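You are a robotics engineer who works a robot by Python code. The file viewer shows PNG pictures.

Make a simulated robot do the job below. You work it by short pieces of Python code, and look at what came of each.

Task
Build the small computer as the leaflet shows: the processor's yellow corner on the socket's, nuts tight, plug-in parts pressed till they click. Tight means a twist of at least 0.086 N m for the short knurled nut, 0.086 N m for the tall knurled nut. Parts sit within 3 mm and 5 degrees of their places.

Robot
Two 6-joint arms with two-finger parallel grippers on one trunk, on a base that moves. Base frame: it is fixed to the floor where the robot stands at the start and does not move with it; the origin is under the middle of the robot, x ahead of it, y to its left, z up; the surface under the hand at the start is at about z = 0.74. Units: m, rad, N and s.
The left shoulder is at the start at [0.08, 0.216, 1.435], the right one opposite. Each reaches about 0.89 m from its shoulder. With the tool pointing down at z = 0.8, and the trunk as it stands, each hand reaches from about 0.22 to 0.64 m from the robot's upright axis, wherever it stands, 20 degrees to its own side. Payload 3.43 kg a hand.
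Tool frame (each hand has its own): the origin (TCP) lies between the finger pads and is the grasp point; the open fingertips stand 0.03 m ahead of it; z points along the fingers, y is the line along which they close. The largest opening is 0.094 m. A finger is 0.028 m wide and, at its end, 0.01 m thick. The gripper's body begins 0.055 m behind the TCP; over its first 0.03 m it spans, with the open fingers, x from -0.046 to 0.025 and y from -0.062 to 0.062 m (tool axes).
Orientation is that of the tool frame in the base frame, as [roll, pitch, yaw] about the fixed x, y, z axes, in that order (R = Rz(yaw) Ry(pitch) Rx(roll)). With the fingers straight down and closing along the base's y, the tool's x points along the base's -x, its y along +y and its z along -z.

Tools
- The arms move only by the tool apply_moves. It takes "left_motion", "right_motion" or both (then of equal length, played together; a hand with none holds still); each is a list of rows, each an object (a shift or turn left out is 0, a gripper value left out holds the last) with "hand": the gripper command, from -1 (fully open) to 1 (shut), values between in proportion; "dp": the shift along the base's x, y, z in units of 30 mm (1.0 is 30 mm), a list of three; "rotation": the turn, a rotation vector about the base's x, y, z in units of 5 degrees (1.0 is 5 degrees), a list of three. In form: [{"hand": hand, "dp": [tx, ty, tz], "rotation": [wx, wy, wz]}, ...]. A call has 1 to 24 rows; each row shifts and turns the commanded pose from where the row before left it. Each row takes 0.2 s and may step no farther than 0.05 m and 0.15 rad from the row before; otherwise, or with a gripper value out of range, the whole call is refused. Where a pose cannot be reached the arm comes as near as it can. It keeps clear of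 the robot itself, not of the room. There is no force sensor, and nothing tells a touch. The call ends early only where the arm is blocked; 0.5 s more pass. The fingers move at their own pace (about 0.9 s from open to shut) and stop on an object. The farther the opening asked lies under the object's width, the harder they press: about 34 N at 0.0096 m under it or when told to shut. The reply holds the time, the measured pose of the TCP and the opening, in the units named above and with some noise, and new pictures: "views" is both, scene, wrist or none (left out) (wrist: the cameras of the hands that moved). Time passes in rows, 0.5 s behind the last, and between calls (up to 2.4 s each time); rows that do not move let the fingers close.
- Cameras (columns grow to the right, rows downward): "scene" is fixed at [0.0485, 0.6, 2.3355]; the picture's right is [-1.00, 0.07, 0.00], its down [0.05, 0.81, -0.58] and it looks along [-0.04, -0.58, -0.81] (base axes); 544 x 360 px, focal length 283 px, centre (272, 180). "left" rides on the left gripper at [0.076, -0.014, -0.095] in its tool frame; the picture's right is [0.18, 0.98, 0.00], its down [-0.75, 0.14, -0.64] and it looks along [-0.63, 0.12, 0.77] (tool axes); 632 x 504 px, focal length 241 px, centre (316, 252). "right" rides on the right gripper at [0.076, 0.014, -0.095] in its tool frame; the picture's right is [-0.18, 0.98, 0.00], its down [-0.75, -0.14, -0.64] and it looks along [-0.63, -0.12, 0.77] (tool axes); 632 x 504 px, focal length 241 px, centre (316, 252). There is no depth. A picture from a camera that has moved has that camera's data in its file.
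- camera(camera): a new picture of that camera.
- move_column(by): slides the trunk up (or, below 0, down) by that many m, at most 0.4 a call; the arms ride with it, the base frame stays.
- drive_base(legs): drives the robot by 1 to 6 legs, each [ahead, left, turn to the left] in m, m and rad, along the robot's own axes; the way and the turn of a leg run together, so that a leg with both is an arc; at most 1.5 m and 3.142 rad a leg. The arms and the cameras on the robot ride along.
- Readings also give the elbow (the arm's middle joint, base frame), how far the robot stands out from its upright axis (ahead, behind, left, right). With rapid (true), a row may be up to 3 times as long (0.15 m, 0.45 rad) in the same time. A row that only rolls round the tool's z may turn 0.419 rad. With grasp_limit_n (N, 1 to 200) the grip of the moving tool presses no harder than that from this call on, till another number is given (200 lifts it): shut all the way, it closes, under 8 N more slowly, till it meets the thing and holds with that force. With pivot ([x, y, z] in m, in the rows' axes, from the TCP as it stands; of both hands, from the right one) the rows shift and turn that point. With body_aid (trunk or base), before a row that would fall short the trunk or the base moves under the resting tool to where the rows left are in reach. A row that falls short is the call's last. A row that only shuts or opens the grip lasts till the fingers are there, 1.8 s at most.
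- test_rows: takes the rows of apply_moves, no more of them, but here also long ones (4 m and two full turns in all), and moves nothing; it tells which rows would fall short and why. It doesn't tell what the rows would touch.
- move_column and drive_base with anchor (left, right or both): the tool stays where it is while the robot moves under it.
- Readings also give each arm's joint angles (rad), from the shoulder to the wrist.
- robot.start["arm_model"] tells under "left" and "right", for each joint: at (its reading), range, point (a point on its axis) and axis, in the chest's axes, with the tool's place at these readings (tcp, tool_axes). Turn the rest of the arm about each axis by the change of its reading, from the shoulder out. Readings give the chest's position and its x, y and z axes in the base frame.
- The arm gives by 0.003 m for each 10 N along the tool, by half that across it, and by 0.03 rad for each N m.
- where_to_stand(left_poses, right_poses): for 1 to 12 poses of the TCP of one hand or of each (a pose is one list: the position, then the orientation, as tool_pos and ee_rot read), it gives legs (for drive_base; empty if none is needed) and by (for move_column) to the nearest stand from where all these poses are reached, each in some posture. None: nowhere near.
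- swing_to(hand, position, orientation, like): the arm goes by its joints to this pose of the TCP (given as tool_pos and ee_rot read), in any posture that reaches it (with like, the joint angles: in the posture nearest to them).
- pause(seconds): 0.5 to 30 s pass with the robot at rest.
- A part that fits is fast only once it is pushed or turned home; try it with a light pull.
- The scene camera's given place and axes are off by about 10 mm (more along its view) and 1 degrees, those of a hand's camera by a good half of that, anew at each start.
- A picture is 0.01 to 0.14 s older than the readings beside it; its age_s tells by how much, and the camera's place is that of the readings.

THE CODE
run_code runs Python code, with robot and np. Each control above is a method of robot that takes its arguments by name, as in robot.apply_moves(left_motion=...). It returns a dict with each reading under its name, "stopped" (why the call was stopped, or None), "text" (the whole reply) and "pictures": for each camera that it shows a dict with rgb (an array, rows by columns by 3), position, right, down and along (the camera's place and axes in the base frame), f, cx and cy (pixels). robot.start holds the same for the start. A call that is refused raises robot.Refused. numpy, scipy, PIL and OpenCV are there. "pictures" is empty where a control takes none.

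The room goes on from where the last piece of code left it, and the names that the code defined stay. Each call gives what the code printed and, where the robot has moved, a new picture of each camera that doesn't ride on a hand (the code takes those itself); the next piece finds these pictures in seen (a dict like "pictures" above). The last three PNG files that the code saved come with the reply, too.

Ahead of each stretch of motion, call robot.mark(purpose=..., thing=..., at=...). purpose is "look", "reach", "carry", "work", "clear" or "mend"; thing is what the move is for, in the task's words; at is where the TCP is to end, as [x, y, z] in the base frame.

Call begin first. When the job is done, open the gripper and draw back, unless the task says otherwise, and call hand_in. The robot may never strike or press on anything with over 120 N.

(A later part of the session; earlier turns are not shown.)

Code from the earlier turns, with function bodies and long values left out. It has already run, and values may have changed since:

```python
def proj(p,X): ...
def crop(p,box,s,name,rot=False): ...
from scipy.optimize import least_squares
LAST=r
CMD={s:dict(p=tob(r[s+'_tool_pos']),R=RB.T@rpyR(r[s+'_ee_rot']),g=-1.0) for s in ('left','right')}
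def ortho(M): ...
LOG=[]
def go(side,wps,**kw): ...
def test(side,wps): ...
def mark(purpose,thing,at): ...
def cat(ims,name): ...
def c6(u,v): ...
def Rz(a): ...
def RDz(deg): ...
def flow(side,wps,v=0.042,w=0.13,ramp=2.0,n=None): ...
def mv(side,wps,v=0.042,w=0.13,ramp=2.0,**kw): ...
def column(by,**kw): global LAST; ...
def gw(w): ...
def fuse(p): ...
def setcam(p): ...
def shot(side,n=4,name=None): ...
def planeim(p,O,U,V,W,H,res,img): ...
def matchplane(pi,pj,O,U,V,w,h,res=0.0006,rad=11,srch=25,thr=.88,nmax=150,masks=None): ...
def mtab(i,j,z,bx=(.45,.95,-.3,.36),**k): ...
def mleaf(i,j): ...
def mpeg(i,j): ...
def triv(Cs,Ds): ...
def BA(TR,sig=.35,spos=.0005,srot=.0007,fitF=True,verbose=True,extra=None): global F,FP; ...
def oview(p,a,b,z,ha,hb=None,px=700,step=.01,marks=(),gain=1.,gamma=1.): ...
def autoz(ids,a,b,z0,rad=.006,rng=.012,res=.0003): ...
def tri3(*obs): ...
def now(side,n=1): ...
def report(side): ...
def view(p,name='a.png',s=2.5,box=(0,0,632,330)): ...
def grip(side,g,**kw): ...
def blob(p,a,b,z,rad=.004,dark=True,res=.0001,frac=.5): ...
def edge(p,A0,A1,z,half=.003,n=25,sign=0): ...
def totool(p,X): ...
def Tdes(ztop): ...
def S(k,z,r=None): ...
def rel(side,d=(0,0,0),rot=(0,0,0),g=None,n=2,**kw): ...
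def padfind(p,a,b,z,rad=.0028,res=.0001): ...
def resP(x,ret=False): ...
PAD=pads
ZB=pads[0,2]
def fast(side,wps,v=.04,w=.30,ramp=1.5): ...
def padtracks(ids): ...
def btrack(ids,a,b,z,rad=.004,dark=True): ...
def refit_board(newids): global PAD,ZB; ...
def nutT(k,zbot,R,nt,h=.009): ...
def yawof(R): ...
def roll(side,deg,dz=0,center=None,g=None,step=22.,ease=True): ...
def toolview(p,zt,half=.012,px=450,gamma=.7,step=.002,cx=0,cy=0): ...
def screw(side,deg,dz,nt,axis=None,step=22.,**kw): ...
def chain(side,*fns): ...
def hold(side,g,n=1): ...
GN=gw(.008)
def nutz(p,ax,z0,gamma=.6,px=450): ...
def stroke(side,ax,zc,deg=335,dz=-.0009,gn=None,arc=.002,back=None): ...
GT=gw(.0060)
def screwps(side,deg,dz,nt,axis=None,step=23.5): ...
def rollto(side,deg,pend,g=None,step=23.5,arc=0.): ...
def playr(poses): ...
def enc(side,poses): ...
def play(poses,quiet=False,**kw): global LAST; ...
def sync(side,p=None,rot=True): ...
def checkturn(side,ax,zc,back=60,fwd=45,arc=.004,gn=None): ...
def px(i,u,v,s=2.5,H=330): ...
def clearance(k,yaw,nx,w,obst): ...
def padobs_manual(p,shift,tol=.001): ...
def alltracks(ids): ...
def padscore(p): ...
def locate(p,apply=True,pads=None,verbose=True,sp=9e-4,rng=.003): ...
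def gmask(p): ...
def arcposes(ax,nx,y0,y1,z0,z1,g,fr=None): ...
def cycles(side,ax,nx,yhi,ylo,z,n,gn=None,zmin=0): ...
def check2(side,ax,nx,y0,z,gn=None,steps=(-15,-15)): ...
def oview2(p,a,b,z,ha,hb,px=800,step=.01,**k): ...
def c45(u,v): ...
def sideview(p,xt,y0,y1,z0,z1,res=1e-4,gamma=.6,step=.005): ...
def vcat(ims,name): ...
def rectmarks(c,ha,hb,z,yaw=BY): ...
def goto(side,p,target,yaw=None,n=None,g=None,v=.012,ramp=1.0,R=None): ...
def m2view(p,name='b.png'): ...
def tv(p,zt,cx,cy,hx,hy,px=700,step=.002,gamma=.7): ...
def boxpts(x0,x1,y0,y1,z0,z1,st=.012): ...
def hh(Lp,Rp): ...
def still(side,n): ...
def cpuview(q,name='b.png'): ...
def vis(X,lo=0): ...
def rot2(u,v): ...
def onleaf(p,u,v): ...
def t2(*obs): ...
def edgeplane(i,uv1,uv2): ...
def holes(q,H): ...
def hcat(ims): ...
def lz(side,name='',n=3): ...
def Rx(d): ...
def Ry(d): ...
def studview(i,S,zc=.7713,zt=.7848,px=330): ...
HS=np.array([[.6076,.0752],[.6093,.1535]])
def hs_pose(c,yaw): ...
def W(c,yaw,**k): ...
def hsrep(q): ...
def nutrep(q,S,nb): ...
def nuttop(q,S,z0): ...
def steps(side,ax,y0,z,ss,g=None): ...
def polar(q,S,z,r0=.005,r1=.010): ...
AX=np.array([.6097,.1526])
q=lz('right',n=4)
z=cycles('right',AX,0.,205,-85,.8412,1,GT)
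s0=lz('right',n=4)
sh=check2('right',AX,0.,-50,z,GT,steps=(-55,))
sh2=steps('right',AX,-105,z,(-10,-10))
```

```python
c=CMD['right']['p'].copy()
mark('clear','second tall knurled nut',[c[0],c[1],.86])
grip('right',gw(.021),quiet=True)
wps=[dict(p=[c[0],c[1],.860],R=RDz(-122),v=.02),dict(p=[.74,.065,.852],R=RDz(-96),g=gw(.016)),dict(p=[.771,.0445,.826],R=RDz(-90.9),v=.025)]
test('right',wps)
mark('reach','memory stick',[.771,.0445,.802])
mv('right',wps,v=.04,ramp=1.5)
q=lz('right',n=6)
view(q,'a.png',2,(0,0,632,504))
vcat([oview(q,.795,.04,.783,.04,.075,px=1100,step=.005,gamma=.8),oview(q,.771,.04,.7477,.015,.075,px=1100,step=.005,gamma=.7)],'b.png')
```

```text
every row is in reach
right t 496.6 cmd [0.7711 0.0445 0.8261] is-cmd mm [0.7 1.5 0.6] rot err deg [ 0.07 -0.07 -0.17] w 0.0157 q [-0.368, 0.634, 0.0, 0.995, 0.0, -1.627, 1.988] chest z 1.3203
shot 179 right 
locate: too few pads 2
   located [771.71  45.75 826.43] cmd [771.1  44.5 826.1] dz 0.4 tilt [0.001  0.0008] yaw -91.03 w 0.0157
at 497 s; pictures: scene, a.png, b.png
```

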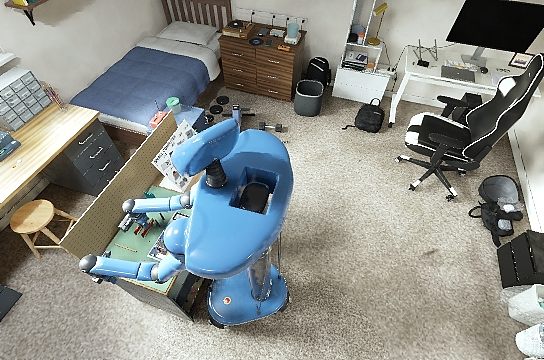

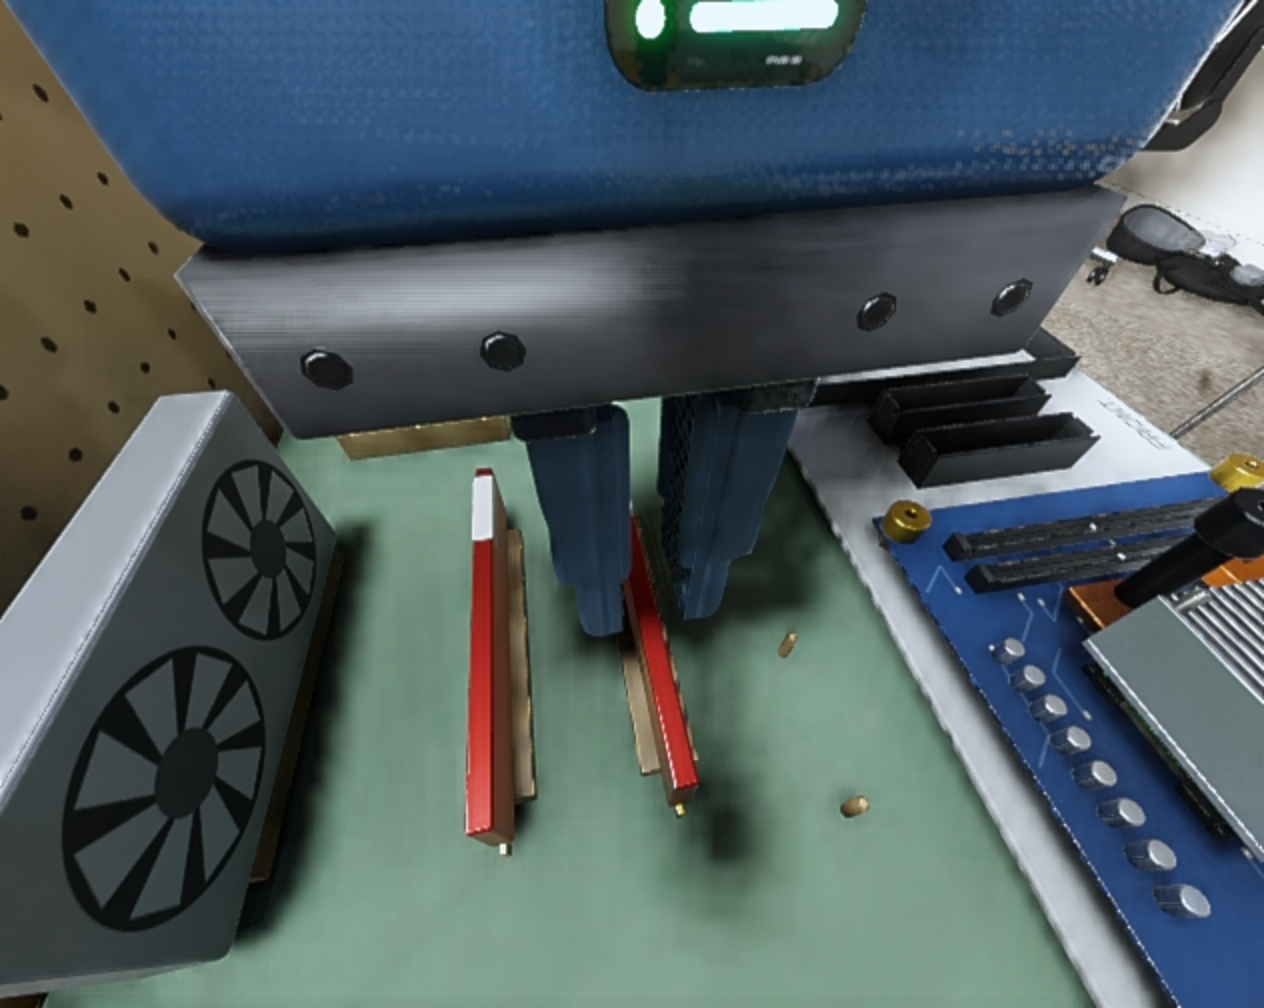

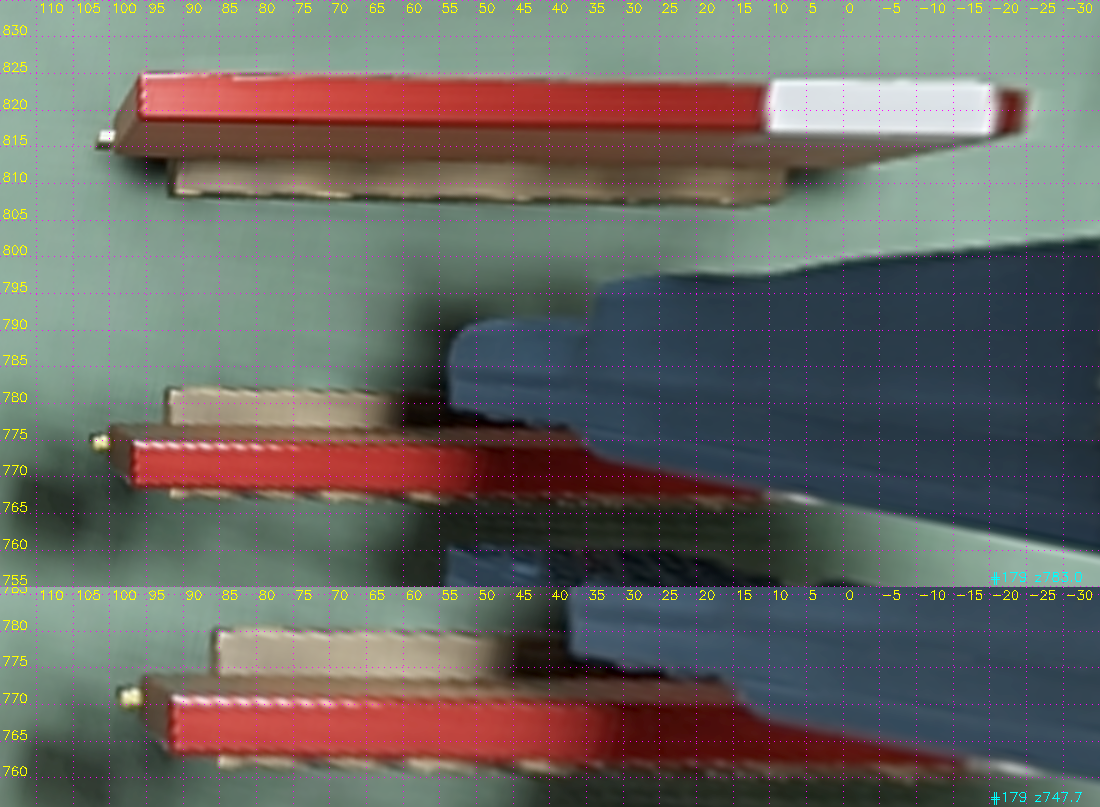

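```python
goto('right',q,[.7711,.0445,.8018],-90.9,g=gw(.012),v=.012)
T,R=now('right'); print(T)
if abs(T[0]-.7711)<.0015: grip('right',1.0)
qR=lz('right',n=8)
vcat([oview(qR,.771,.04,.783,.012,.075,px=1100,step=.005,gamma=.8)],'b.png')
cat([tv(qR,qR['T'][2]-.783,.055,0,.012,.012,px=500),tv(qR,qR['T'][2]-.753,.055,0,.012,.012,px=500)],'a.png')
```

```text
right t 497.8 cmd [0.7706 0.0433 0.8015] is-cmd mm [ 0.6  1.4 -0.2] rot err deg [ 0.07  0.   -0.29] w 0.0118 q [-0.367, 0.641, 0.0, 0.904, 0.0, -1.545, 1.986] chest z 1.3203
[0.7712 0.0447 0.8012]
right t 498.5 cmd [0.7706 0.0433 0.8015] is-cmd mm [ 0.4  1.8 -1. ] rot err deg [ 0.02 -0.05  0.11] w 0.0058 q [-0.367, 0.641, 0.0, 0.901, 0.0, -1.541, 1.981] chest z 1.3203
shot 180 right 
locate: too few pads 2
   located [770.83  44.86 799.98] cmd [770.6  43.3 801.5] dz -1.5 tilt [ 0.     -0.0006] yaw -90.70 w 0.0058
at 499 s; pictures: scene, b.png, a.png
```

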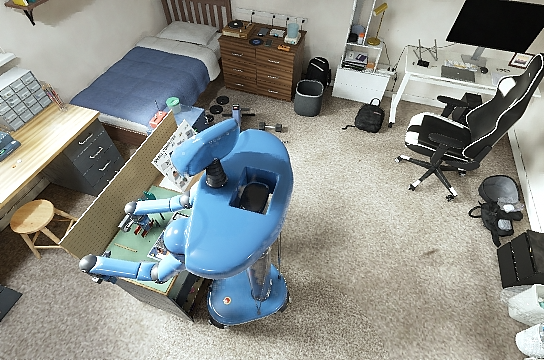

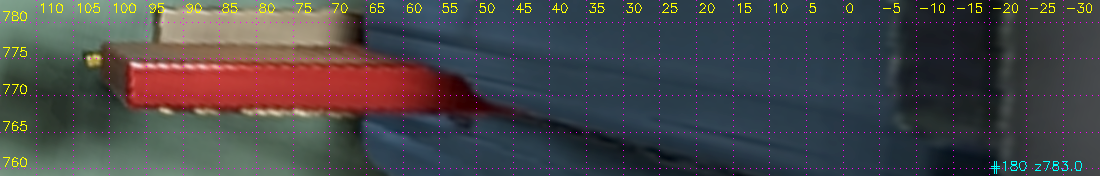

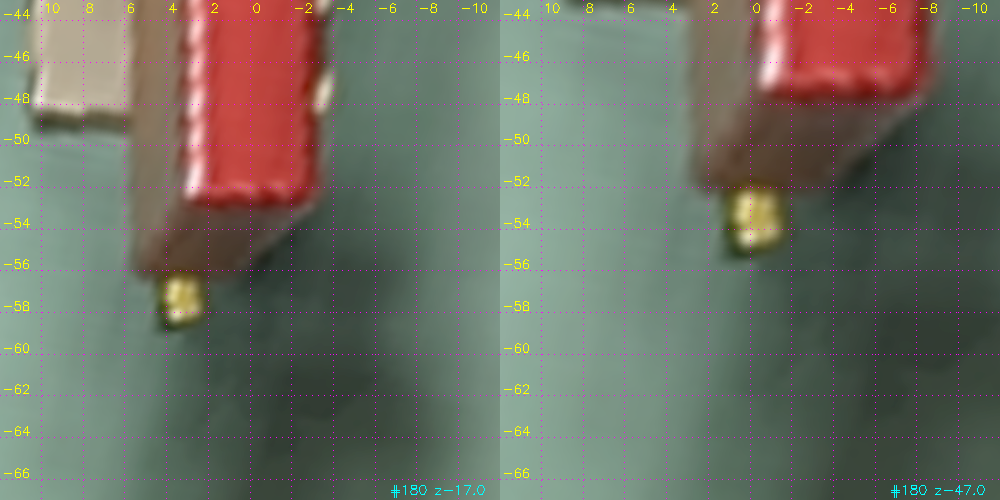

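```python
vcat([hcat([oview(LOG[i],.515,.052,.7733,.008,.014,px=420,step=.002,gamma=.6) for i in (95,114,129)]),
      hcat([oview(LOG[i],.515,.052,.7733,.008,.014,px=420,step=.002,gamma=.6) for i in (132,60,116)]),
      hcat([oview(LOG[i],.643,.050,.7733,.008,.014,px=420,step=.002,gamma=.6) for i in (104,110,136)]),
      hcat([oview(LOG[i],.643,.050,.7733,.008,.014,px=420,step=.002,gamma=.6) for i in (141,74,72)])],'a.png')
for i in (95,114,129,132,60,116,104,110,136,141,74,72): print(i,LOG[i]['position'])
```

```text
95 [0.5688 0.0439 0.9068]
114 [0.5393 0.0415 0.9142]
129 [0.517  0.1328 0.929 ]
132 [0.5168 0.132  0.9036]
60 [0.4228 0.0472 0.8928]
116 [0.5379 0.0434 0.8945]
104 [0.591 0.046 0.913]
110 [0.5904 0.0453 0.8912]
136 [0.6799 0.0775 0.9497]
141 [0.6815 0.0776 0.9363]
74 [0.6759 0.0915 0.8922]
72 [0.6824 0.0881 0.8928]
at 499 s; pictures: a.png
```

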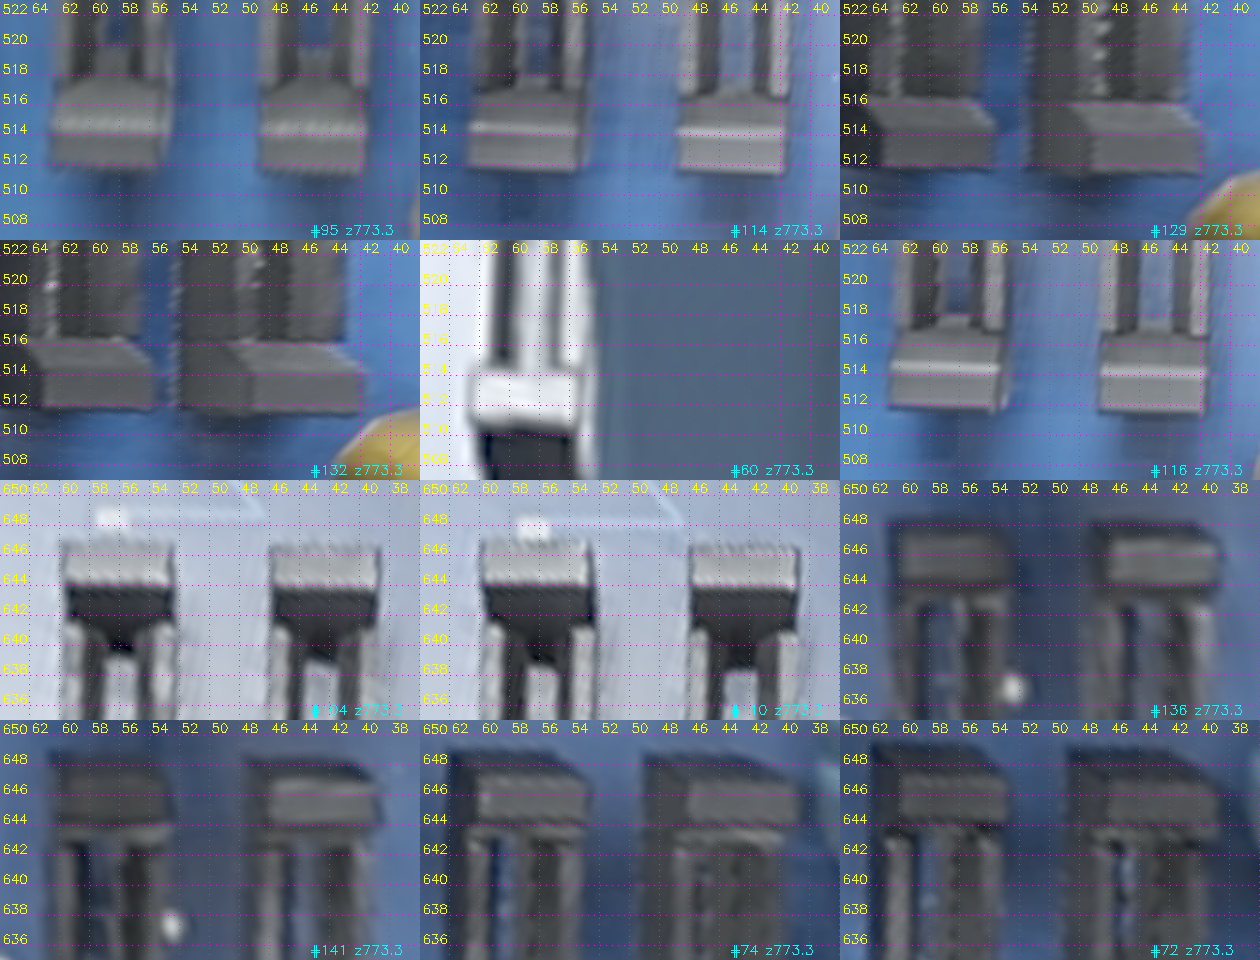

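```python
SL=[np.array([.5793,.0576]),np.array([.57905,.0438])]; SY=-1.21
sync('right',qR); c=CMD['right']['p'].copy()
wps=[dict(p=[c[0],c[1],.818],v=.015),dict(p=[c[0],c[1],.843],R=RDz(-86),v=.025),dict(p=[.745,.043,.848],R=RDz(-20)),dict(p=[.69,.041,.846],R=RDz(SY)),dict(p=[.585,.042,.840]),dict(p=[.5715,.055,.836],v=.015),dict(p=[.5715,.058,.831],v=.01)]
test('right',wps)
mark('carry','memory stick',[.5715,.058,.8166])
mv('right',wps,v=.04,w=.137,ramp=1.5)
q=lz('right',n=6)
view(q,'a.png',2,(0,0,632,504))
RT=[np.array([.0548,-.0003,.0523]),np.array([-.0704,-.0003,.0523])]
def slotrep(q,S,RT,half=.0626,yaw=SY):
    u=np.array([np.cos(np.radians(yaw)),np.sin(np.radians(yaw))])
    for h,s in zip(holes(q,RT),(-1,1)): print('   end-slot',((h[:2]-(S+s*half*u))*1e3).round(2),'z %.1f'%(h[2]*1e3))
slotrep(q,SL[0],RT)
cat([tv(q,.017,.055,0,.012,.012,px=460),tv(q,.047,.055,0,.012,.012,px=460),oview(q,.518,.059,.7733,.012,.012,px=460,step=.002,gamma=.6)],'b.png')
```

```text
every row is in reach
right t 502.6 cmd [0.5716 0.0581 0.8309] is-cmd mm [-0.4 -0.2  1.2] rot err deg [-0.06  0.09 -0.1 ] w 0.0058 q [-0.595, 0.126, 0.0, 1.787, 0.0, -1.915, 0.649] chest z 1.3203
shot 181 right 
locate: too few pads 2
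   located [570.96  57.39 832.09] cmd [571.6  58.1 830.9] dz 1.2 tilt [-0.002  -0.0009] yaw -1.31 w 0.0058
   end-slot [-0.65 -0.62] z 779.9
   end-slot [-0.66 -0.84] z 779.6
at 503 s; pictures: scene, a.png, b.png
```

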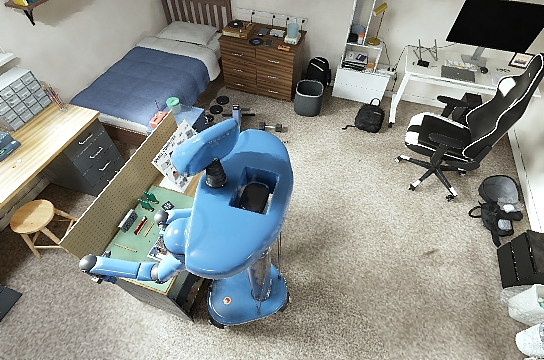

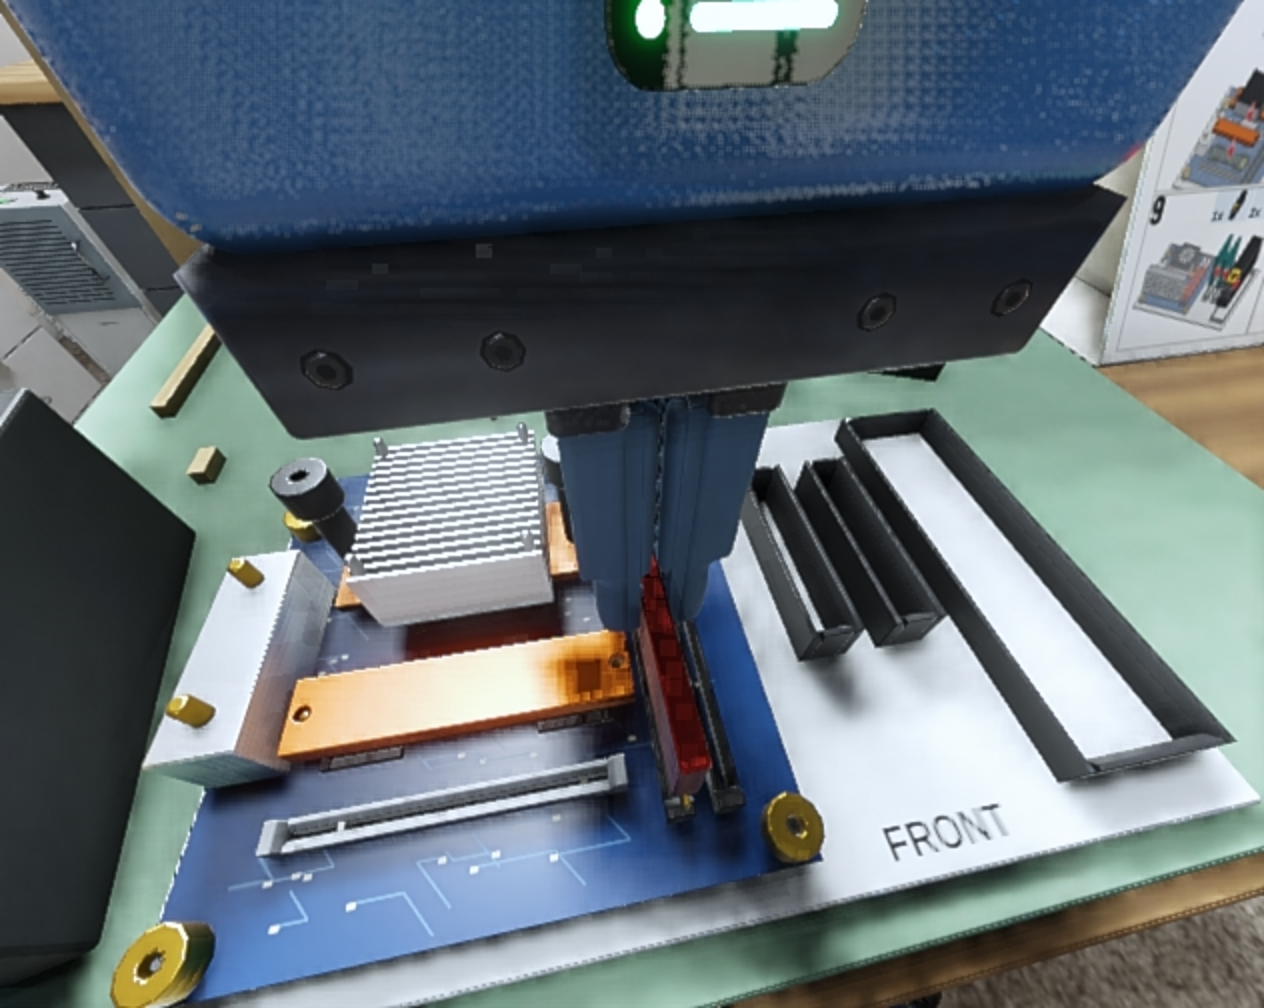

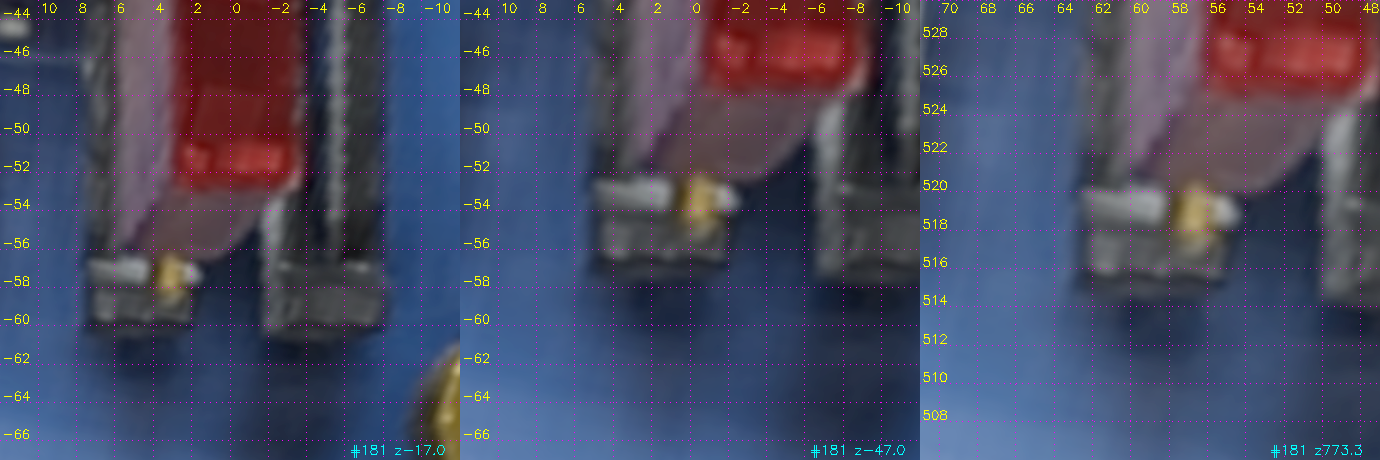

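```python
mk=[tuple(x) for x in PAD]
cat([oview(q,.535,.11,ZB,.055,.10,px=1300,step=.01,marks=mk)],'a.png')
cat([oview(LOG[132],.535,.11,ZB,.055,.10,px=1300,step=.01,marks=mk)],'b.png')
print(LAST['text'])
s=robot.camera(camera='scene')['pictures']['scene']; crop(s,(100,180,220,300),8,'c.png')
```

```text
time: 502.6
left_tool_pos: [0.8248, 0.0881, 0.8773]
left_ee_rot: [3.14, 0.003, -1.972]
left_gripper_width: 0.0302
left_joint angles: [0.22, 0.476, 0.0, 1.422, -0.003, -1.901, 1.297]
left_elbow: [0.5163, 0.1243, 1.0134]
right_tool_pos: [0.5526, -0.157, 0.8317]
right_ee_rot: [-3.14, -0.002, 2.742]
right_gripper_width: 0.0058
right_joint angles: [-0.595, 0.126, 0.0, 1.787, 0.0, -1.915, 0.649]
right_elbow: [0.2471, -0.2323, 0.9659]
right joints allow a turn about the tool's z of: [2.269, -3.665]
trunk travel left (down, up): [-0.653, 0.187]
robot x, y, heading: [0.1678, -0.0257, -0.352]
stands out: [0.629, 0.38, 0.375, 0.349]
chest position: [0.1691, -0.0235, 1.3203]
chest axes: [[0.9402, -0.3407, -0.0002], [0.3407, 0.9402, 0.0], [0.0002, 0.0, 1.0]]
at 503 s; pictures: a.png, b.png, c.png
```

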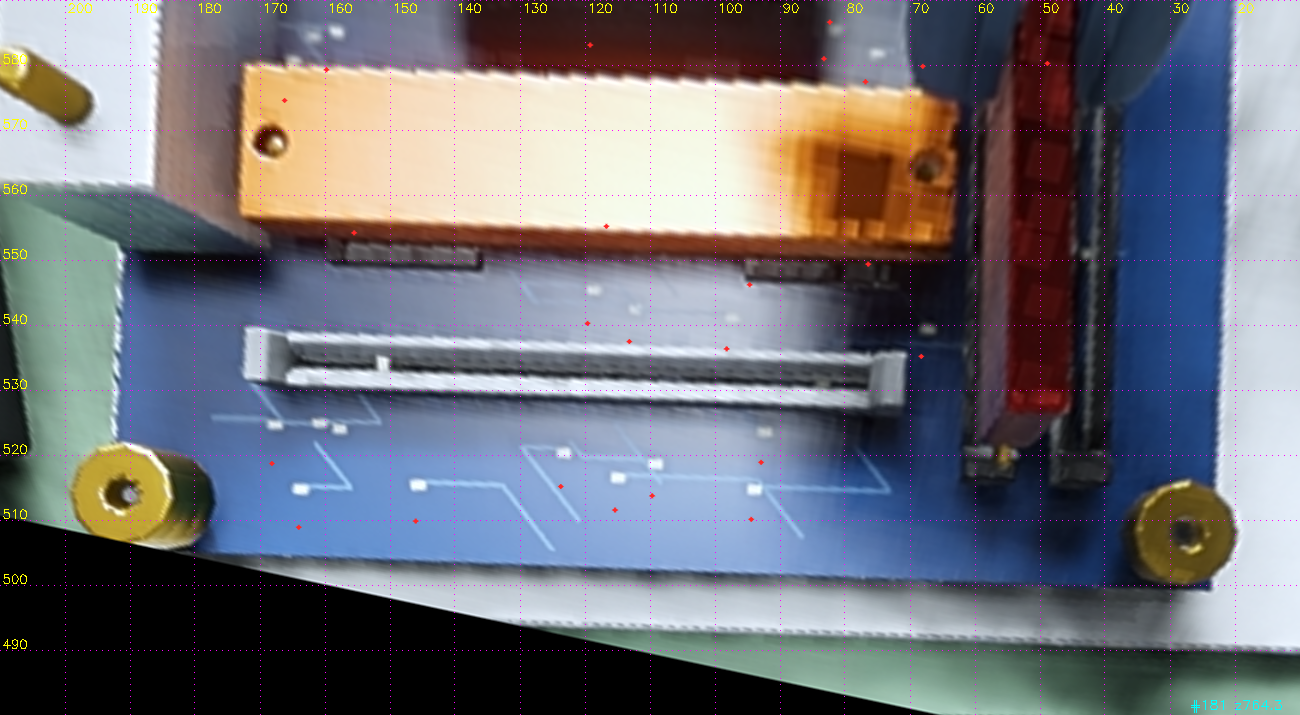

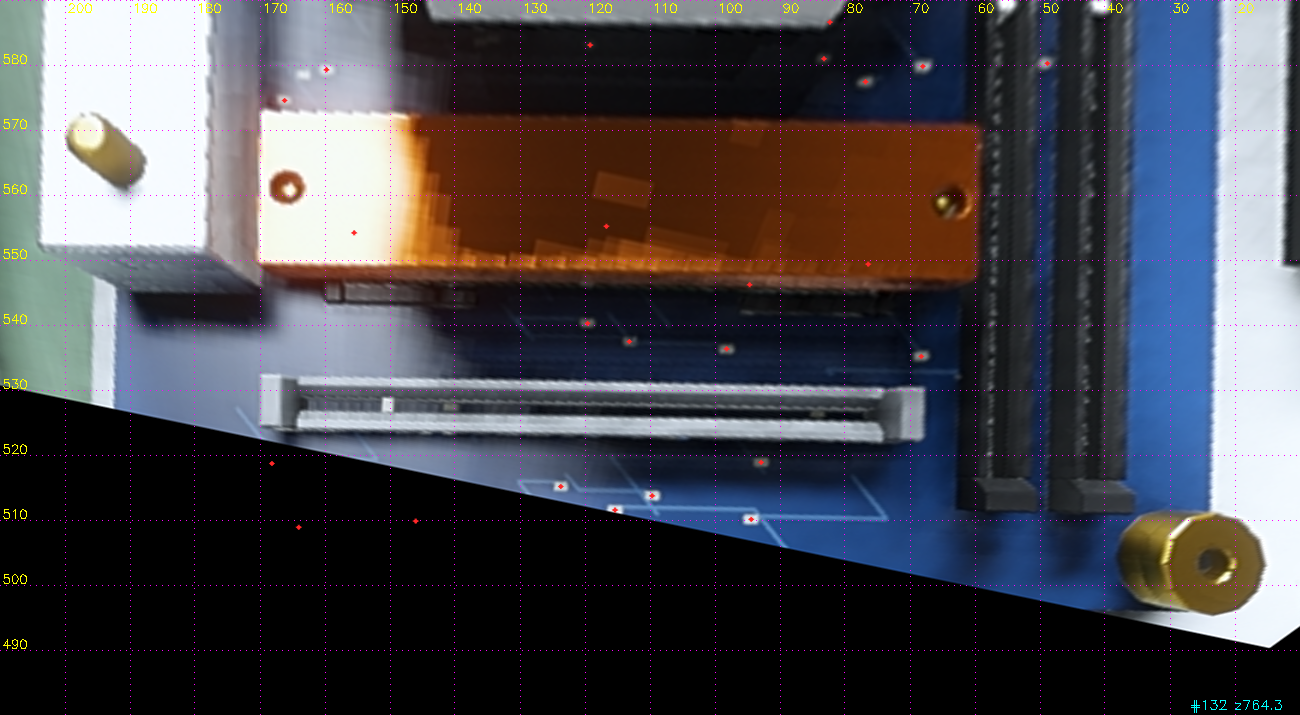

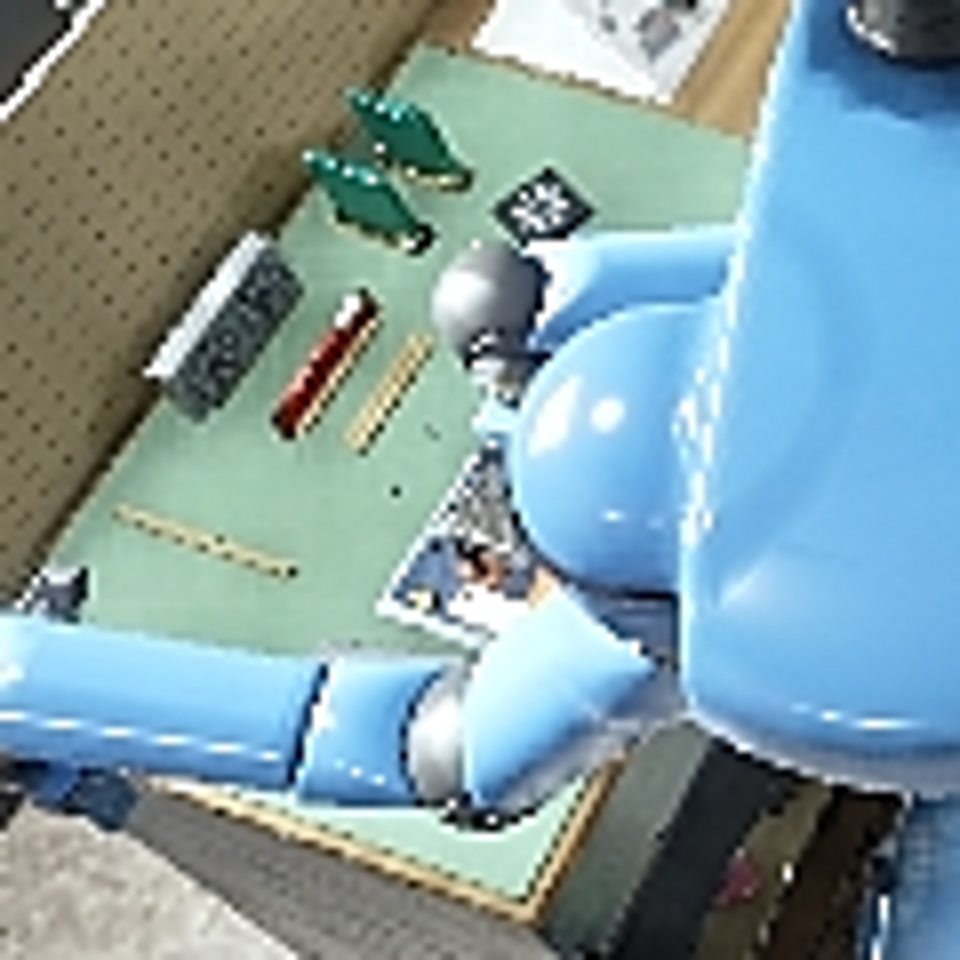

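```python
PAD0=np.array(PAD).copy()
def fitboard(q,guess,c0=np.array([.55,.11])):
    x=np.array(guess,float)
    def T(X,x):
        X=np.array(X,float); Y=X.copy(); Y[...,:2]=(X[...,:2]-c0)@Rz(x[2])[:2,:2].T+c0+x[:2]; return Y
    m=gmask(q)
    for it,tol in enumerate((.0018,.001,.0006)):
        A=[];B=[]
        for p0 in PAD0:
            p1=T(p0,x)
            if (p1-q['position'])@q['along']<.03: continue
            uv=proj(q,p1)
            if not(8<uv[0]<624 and 8<uv[1]<496 and m[int(uv[1]),int(uv[0])]): continue
            f=padfind(q,*p1)
            if f is not None and np.linalg.norm(f-p1)<tol: A.append(p0);B.append(f)
        A=np.array(A);B=np.array(B)
        r=least_squares(lambda y:(T(A,y)-B)[:,:2].ravel()*1e3,x,x_scale=[1e-3,1e-3,1e-2],loss='soft_l1',f_scale=.2); x=r.x
        print(len(A),(x[:2]*1e3).round(2),np.degrees(x[2]).round(2),'rms',np.sqrt((r.fun**2).mean()).round(2))
    return x,T
xb,Tb=fitboard(q,[.005,-.0007,np.radians(-.9)])
for i in (179,180):
    try: fitboard(LOG[i],xb)
    except Exception as e: print(i,e)
cat([oview(LOG[179],.64,.07,ZB,.04,.06,px=700,step=.01,marks=[tuple(x) for x in Tb(PAD0,xb)])],'a.png')
```

```text
16 [ 4.93 -1.16] -1.01 rms 0.2
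15 [ 4.93 -1.14] -1.0 rms 0.2
14 [ 4.91 -1.12] -1.01 rms 0.13
6 [ 4.72 -1.07] -1.08 rms 0.18
6 [ 4.72 -1.07] -1.08 rms 0.18
6 [ 4.72 -1.07] -1.08 rms 0.18
5 [ 5.16 -0.43] -1.09 rms 0.18
5 [ 5.16 -0.43] -1.09 rms 0.18
5 [ 5.16 -0.43] -1.09 rms 0.18
at 503 s; pictures: a.png
```

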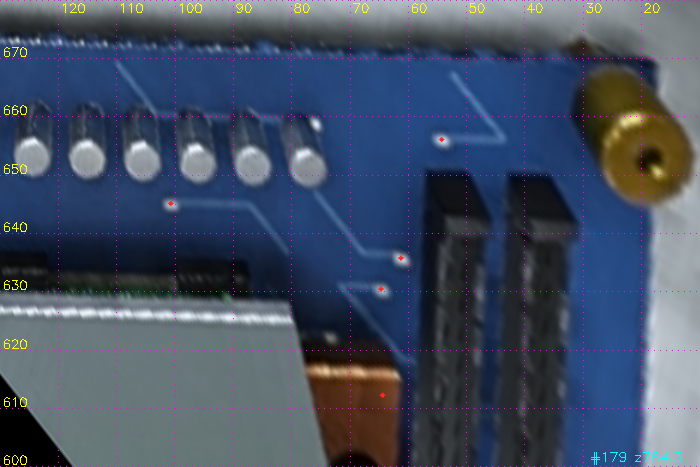

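```python
xb=np.array([.0049,-.001,np.radians(-1.04)])
def tb(X): return Tb(X,xb)
PAD=tb(PAD0); SL0=[s.copy() for s in SL]; SL=[tb(s) for s in SL0]; SY=-2.25; BY=-2.2; HS0=HS.copy(); HS=tb(HS0)
locate(q); print(q['T'],yawof(q['Rt'])); slotrep(q,SL[0],RT,yaw=SY); print(SL,HS)
locate(LOG[179])
cat([oview(q,*HS[1],.8216,.016,.016,px=400,step=.005,gamma=.7,marks=[(*HS[1],.8216,.0075),(*HS[1],.776,.0049)]),oview(LOG[179],*HS[0],.8216,.016,.016,px=400,step=.005,gamma=.7,marks=[(*HS[0],.8216,.0075),(*HS[0],.776,.0049)]),
     oview(q,.521,.059,.7733,.012,.012,px=400,step=.002,gamma=.6,marks=[(*tb([.51165,.0627]),.7733),(*tb([.51165,.0553]),.7733)])],'a.png')
```

```text
locate 181 15 pads; med px 0.10 shift mm [ 0.06  0.24 -0.3 ] deg [-0.    0.   -0.01]
[0.571  0.0576 0.8318] -1.316817795143875
   end-slot [-4.58  0.01] z 779.6
   end-slot [-4.51  2.05] z 779.3
[array([0.5832, 0.0561]), array([0.5827, 0.0423])] [[0.6119 0.0732]
 [0.615  0.1514]]
locate 179 5 pads; med px 0.04 shift mm [-0.02  0.12 -0.23] deg [-0. -0. -0.]
at 503 s; pictures: a.png
```

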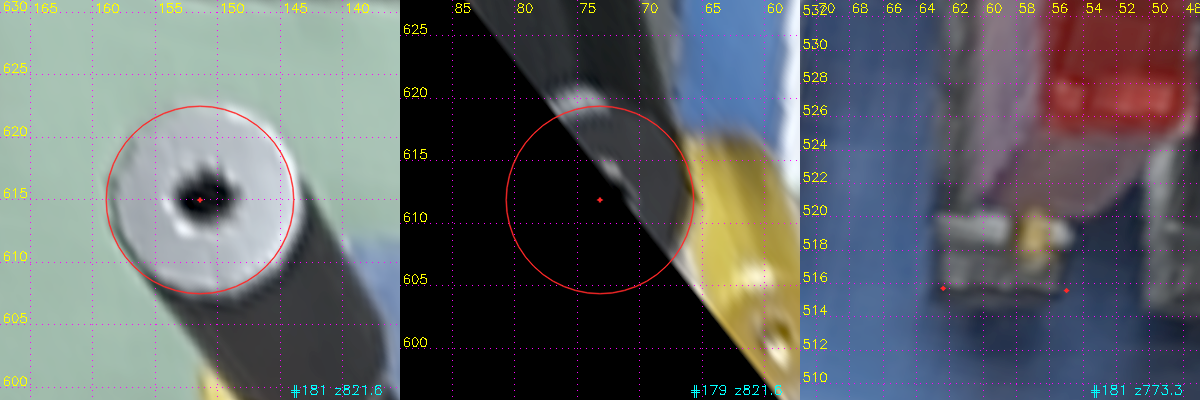

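```python
def align(side,q,RT,S,yaw,zb,gain=1.,n=2,level=True,**k):
    """bring the line between two tool points onto the slot's line"""
    h=holes(q,RT); mid=(h[0]+h[1])/2; u=h[1]-h[0]; dy=np.radians(yaw)-np.arctan2(u[1],u[0]); dy=(dy+np.pi/2)%np.pi-np.pi/2
    Rr=Rz(dy*gain); T1=q['T']+(np.r_[S,zb]-mid)*[gain,gain,1]+(mid-q['T'])-Rr@(mid-q['T'])
    c=CMD[side]; return go(side,[dict(p=c['p']+T1-q['T'],R=Rr@c['R'],n=n)],quiet=True,**k)
align('right',q,RT,SL[0],SY,.7748)
q=lz('right',n=6); slotrep(q,SL[0],RT,yaw=SY)
def ramview(q,k,zt=.047):
    zb=q['T'][2]-zt; e=SL[k]-.0626*np.array([np.cos(np.radians(SY)),np.sin(np.radians(SY))])
    cat([tv(q,zt,.055,0,.012,.012,px=460),oview(q,e[0],e[1],.7733,.012,.012,px=460,step=.002,gamma=.6),oview(q,e[0],e[1],zb,.012,.012,px=460,step=.002,gamma=.6,marks=[(*e,zb)])],'b.png')
ramview(q,0)
```

```text
shot 182 right 
   located [575.63  56.88 826.78] cmd [576.1  57.3 826.1] dz 0.7 tilt [-0.0034  0.0003] yaw -2.14 w 0.0058
   end-slot [-0.01  0.12] z 774.7
   end-slot [-0.    0.35] z 774.2
at 503 s; pictures: scene, b.png
```

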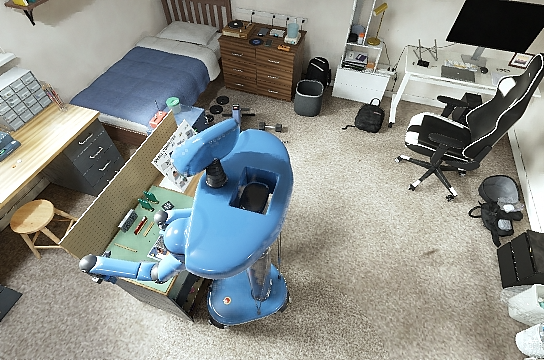

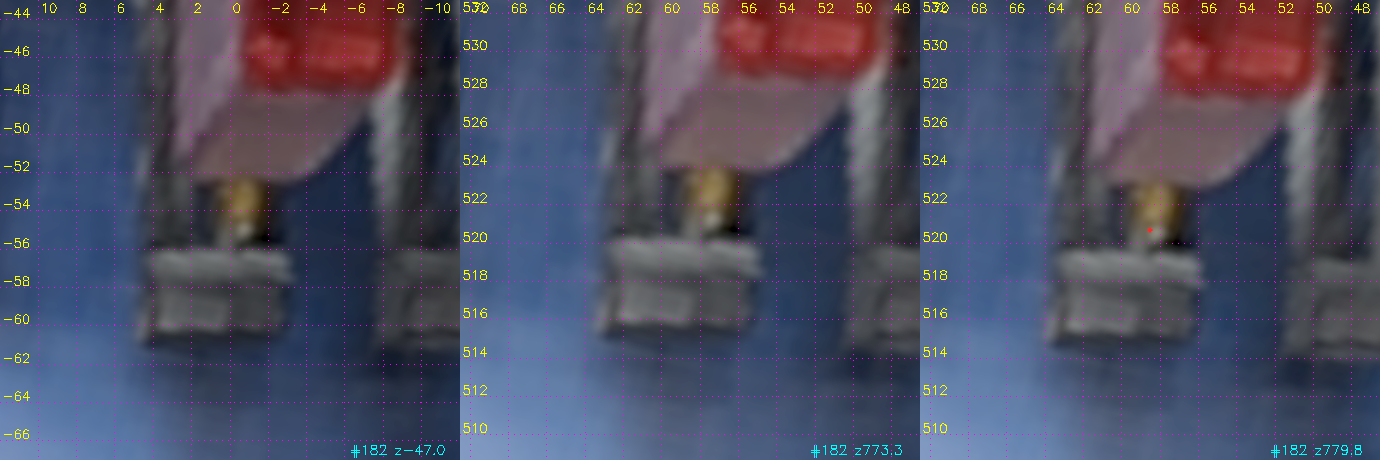

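```python
rel('right',(0,0,-6.3),n=3,quiet=True); q=lz('right',n=4); slotrep(q,SL[0],RT,yaw=SY)
if q['T'][2]-CMD['right']['p'][2]<.0018:
    rel('right',(0,0,-3.6),n=2,quiet=True); q=lz('right',n=4); slotrep(q,SL[0],RT,yaw=SY)
ramview(q,0)
```

```text
shot 183 right 
   located [575.8   56.83 822.38] cmd [576.1  57.3 819.8] dz 2.6 tilt [-0.0003 -0.0011] yaw -2.17 w 0.0058
   end-slot [0.32 0.02] z 770.1
   end-slot [0.33 0.19] z 770.1
at 504 s; pictures: scene, b.png
```

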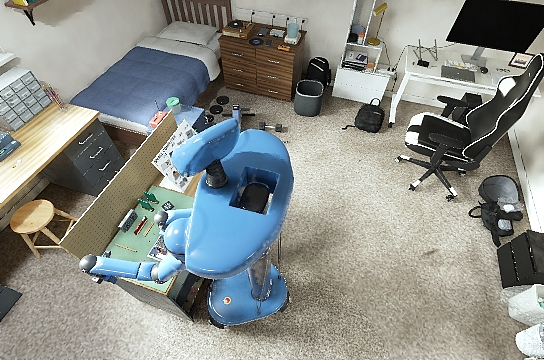

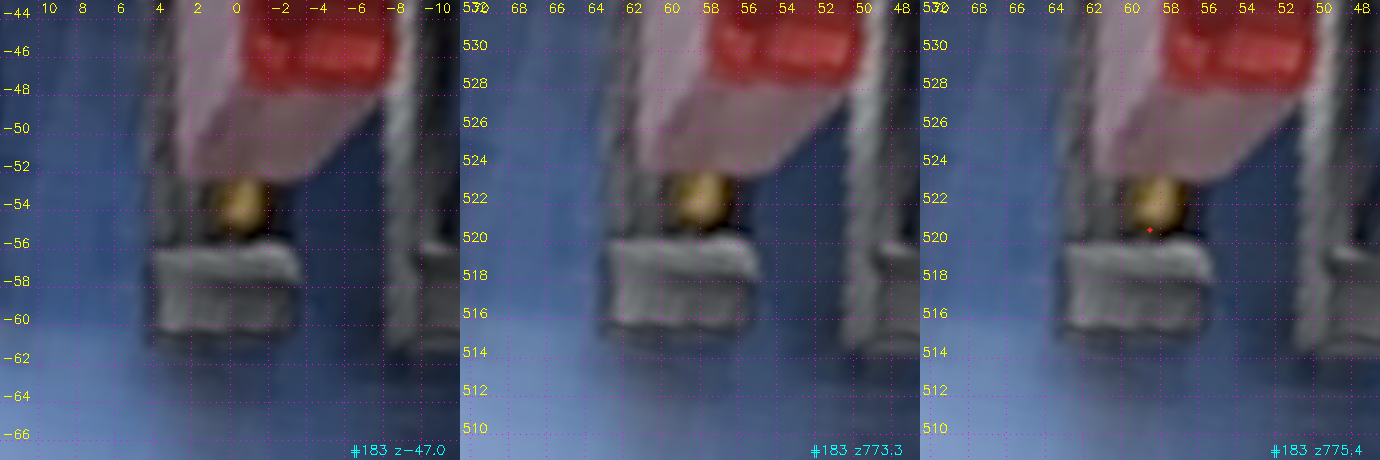

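```python
c=CMD['right']['p'].copy()
go('right',[dict(p=c+[-.0006,0,.0012],n=1),dict(p=c+[-.0006,0,-.0015],n=2)],quiet=True); q=lz('right',n=4); slotrep(q,SL[0],RT,yaw=SY)
ramview(q,0)
```

```text
shot 184 right 
   located [575.79  56.97 821.94] cmd [575.4  57.3 818.3] dz 3.7 tilt [-0.0002 -0.004 ] yaw -2.21 w 0.0058
   end-slot [0.32 0.04] z 769.6
   end-slot [0.32 0.12] z 769.6
at 505 s; pictures: scene, b.png
```

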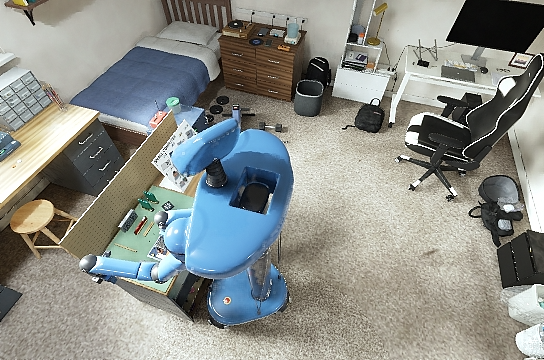

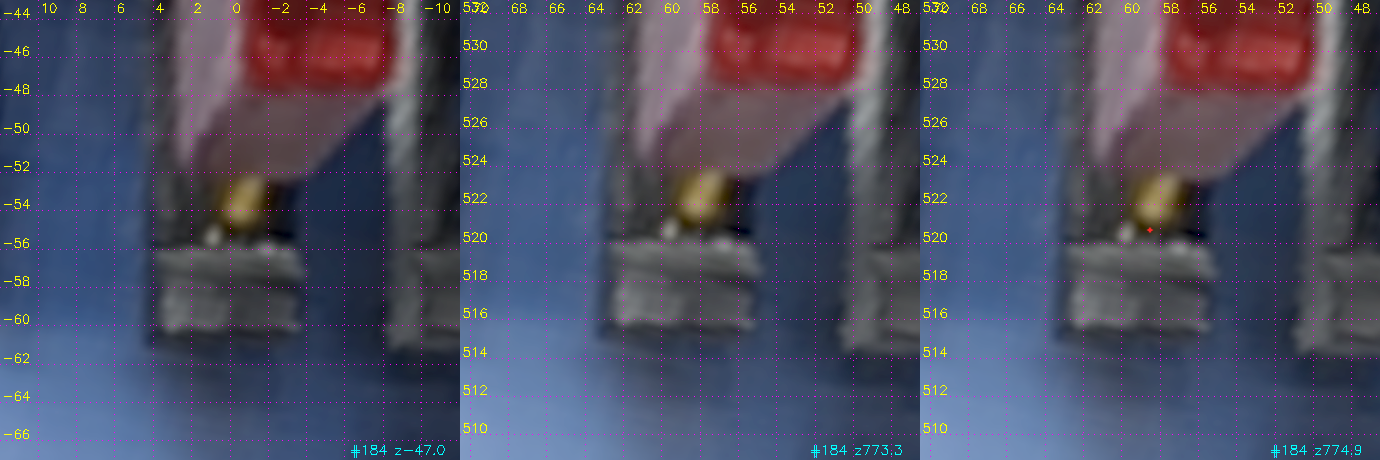

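```python
mark('work','memory stick: press home, light pull',[.5758,.0569,.8166])
rel('right',(0.3,0,-3.6),n=2,quiet=True); q=lz('right',n=4); slotrep(q,SL[0],RT,yaw=SY)
cat([tv(l,.017,.04,0,.025,.012,px=600) for l in (LOG[182],q)]+[tv(l,.047,.055,0,.012,.012,px=400) for l in (LOG[182],q)],'b.png')
```

```text
shot 185 right 
   located [575.7   57.09 820.4 ] cmd [575.7  57.4 814.7] dz 5.7 tilt [ 0.0015 -0.0051] yaw -2.27 w 0.0058
   end-slot [0.32 0.17] z 768.0
   end-slot [0.32 0.12] z 768.2
at 506 s; pictures: scene, b.png
```

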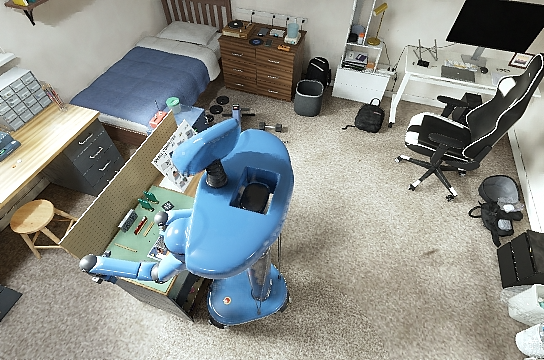

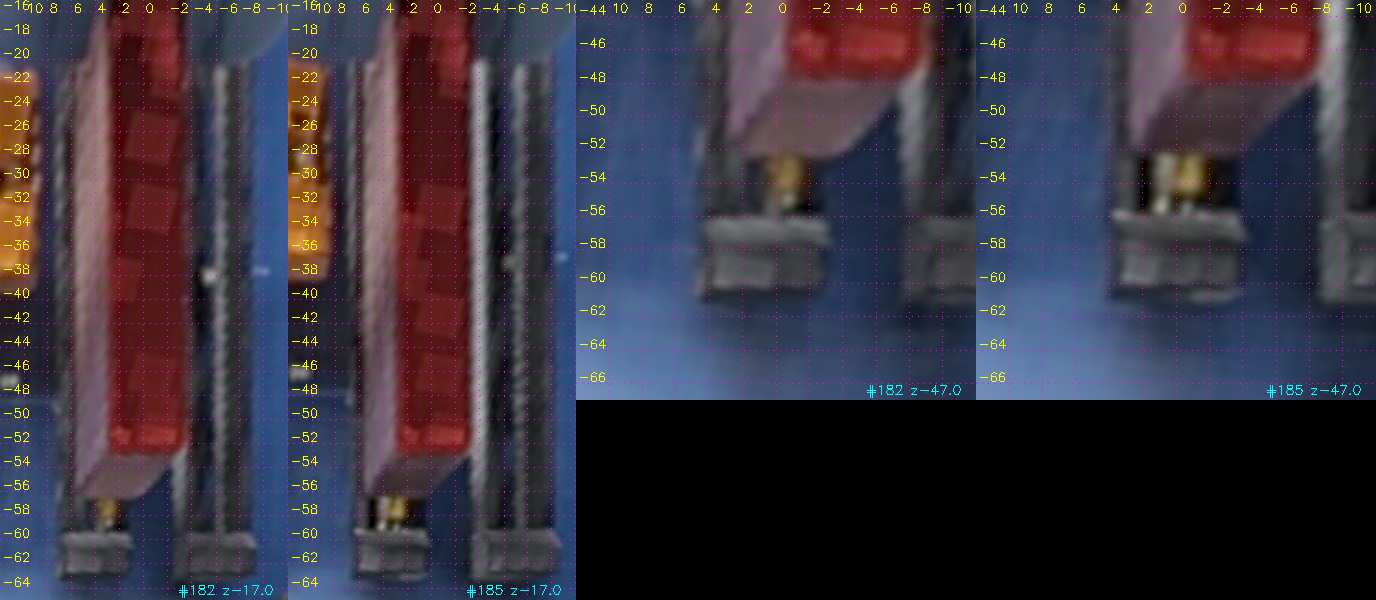

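```python
rel('right',(0,0,-3.9),n=2,quiet=True); q=lz('right',n=4); slotrep(q,SL[0],RT,yaw=SY)
cat([tv(l,.017,.04,0,.025,.012,px=600) for l in (LOG[182],q)]+[tv(l,.047,.055,0,.012,.012,px=400) for l in (LOG[182],q)],'b.png')
```

```text
shot 186 right 
   located [575.72  56.95 816.08] cmd [575.7  57.4 810.8] dz 5.3 tilt [ 0.0016 -0.0025] yaw -2.22 w 0.0058
   end-slot [0.34 0.11] z 763.7
   end-slot [0.34 0.18] z 763.9
at 506 s; pictures: scene, b.png
```

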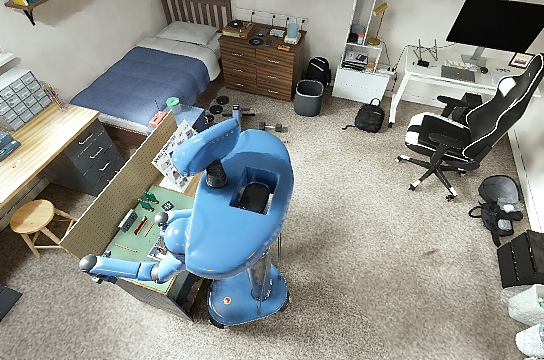

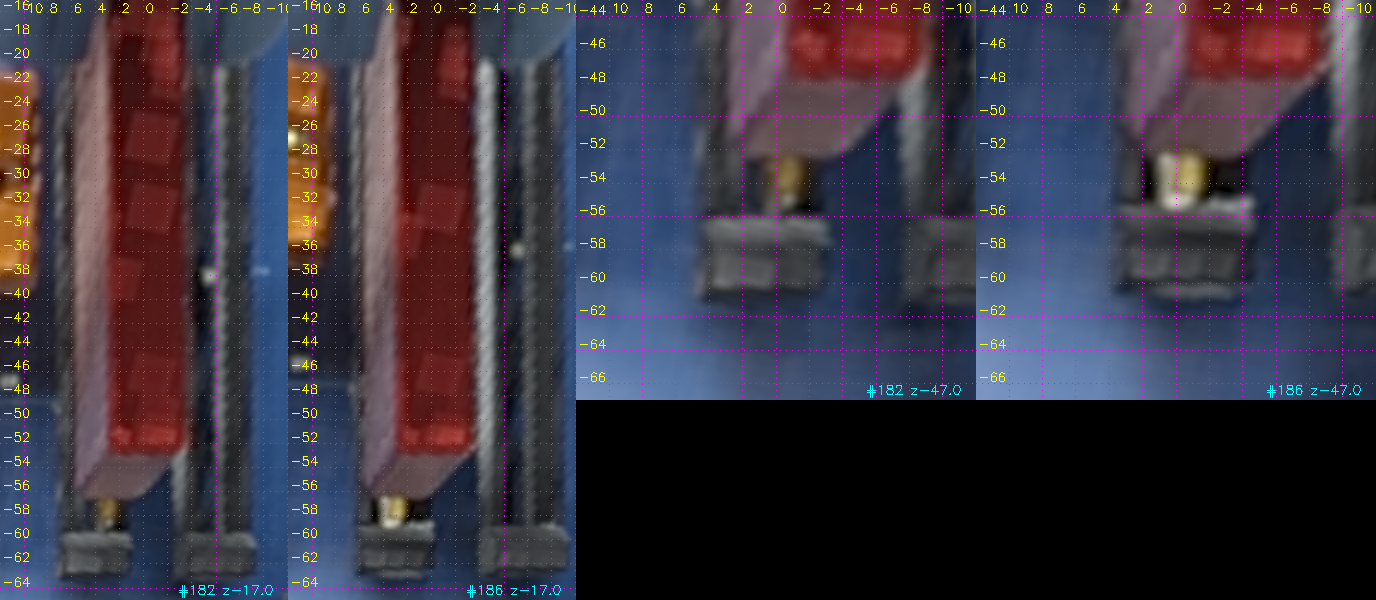

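```python
c=CMD['right']['p'].copy()
go('right',[dict(p=[c[0],c[1],.8177],n=2)],quiet=True); q=lz('right',n=4); slotrep(q,SL[0],RT,yaw=SY)
cat([tv(l,.047,.055,0,.012,.012,px=400) for l in (LOG[186],q)],'b.png')
```

```text
shot 187 right 
   located [575.79  56.95 816.06] cmd [575.7  57.4 817.7] dz -1.6 tilt [ 0.0002 -0.0027] yaw -2.22 w 0.0058
   end-slot [0.34 0.09] z 763.7
   end-slot [0.34 0.16] z 763.8
at 507 s; pictures: scene, b.png
```

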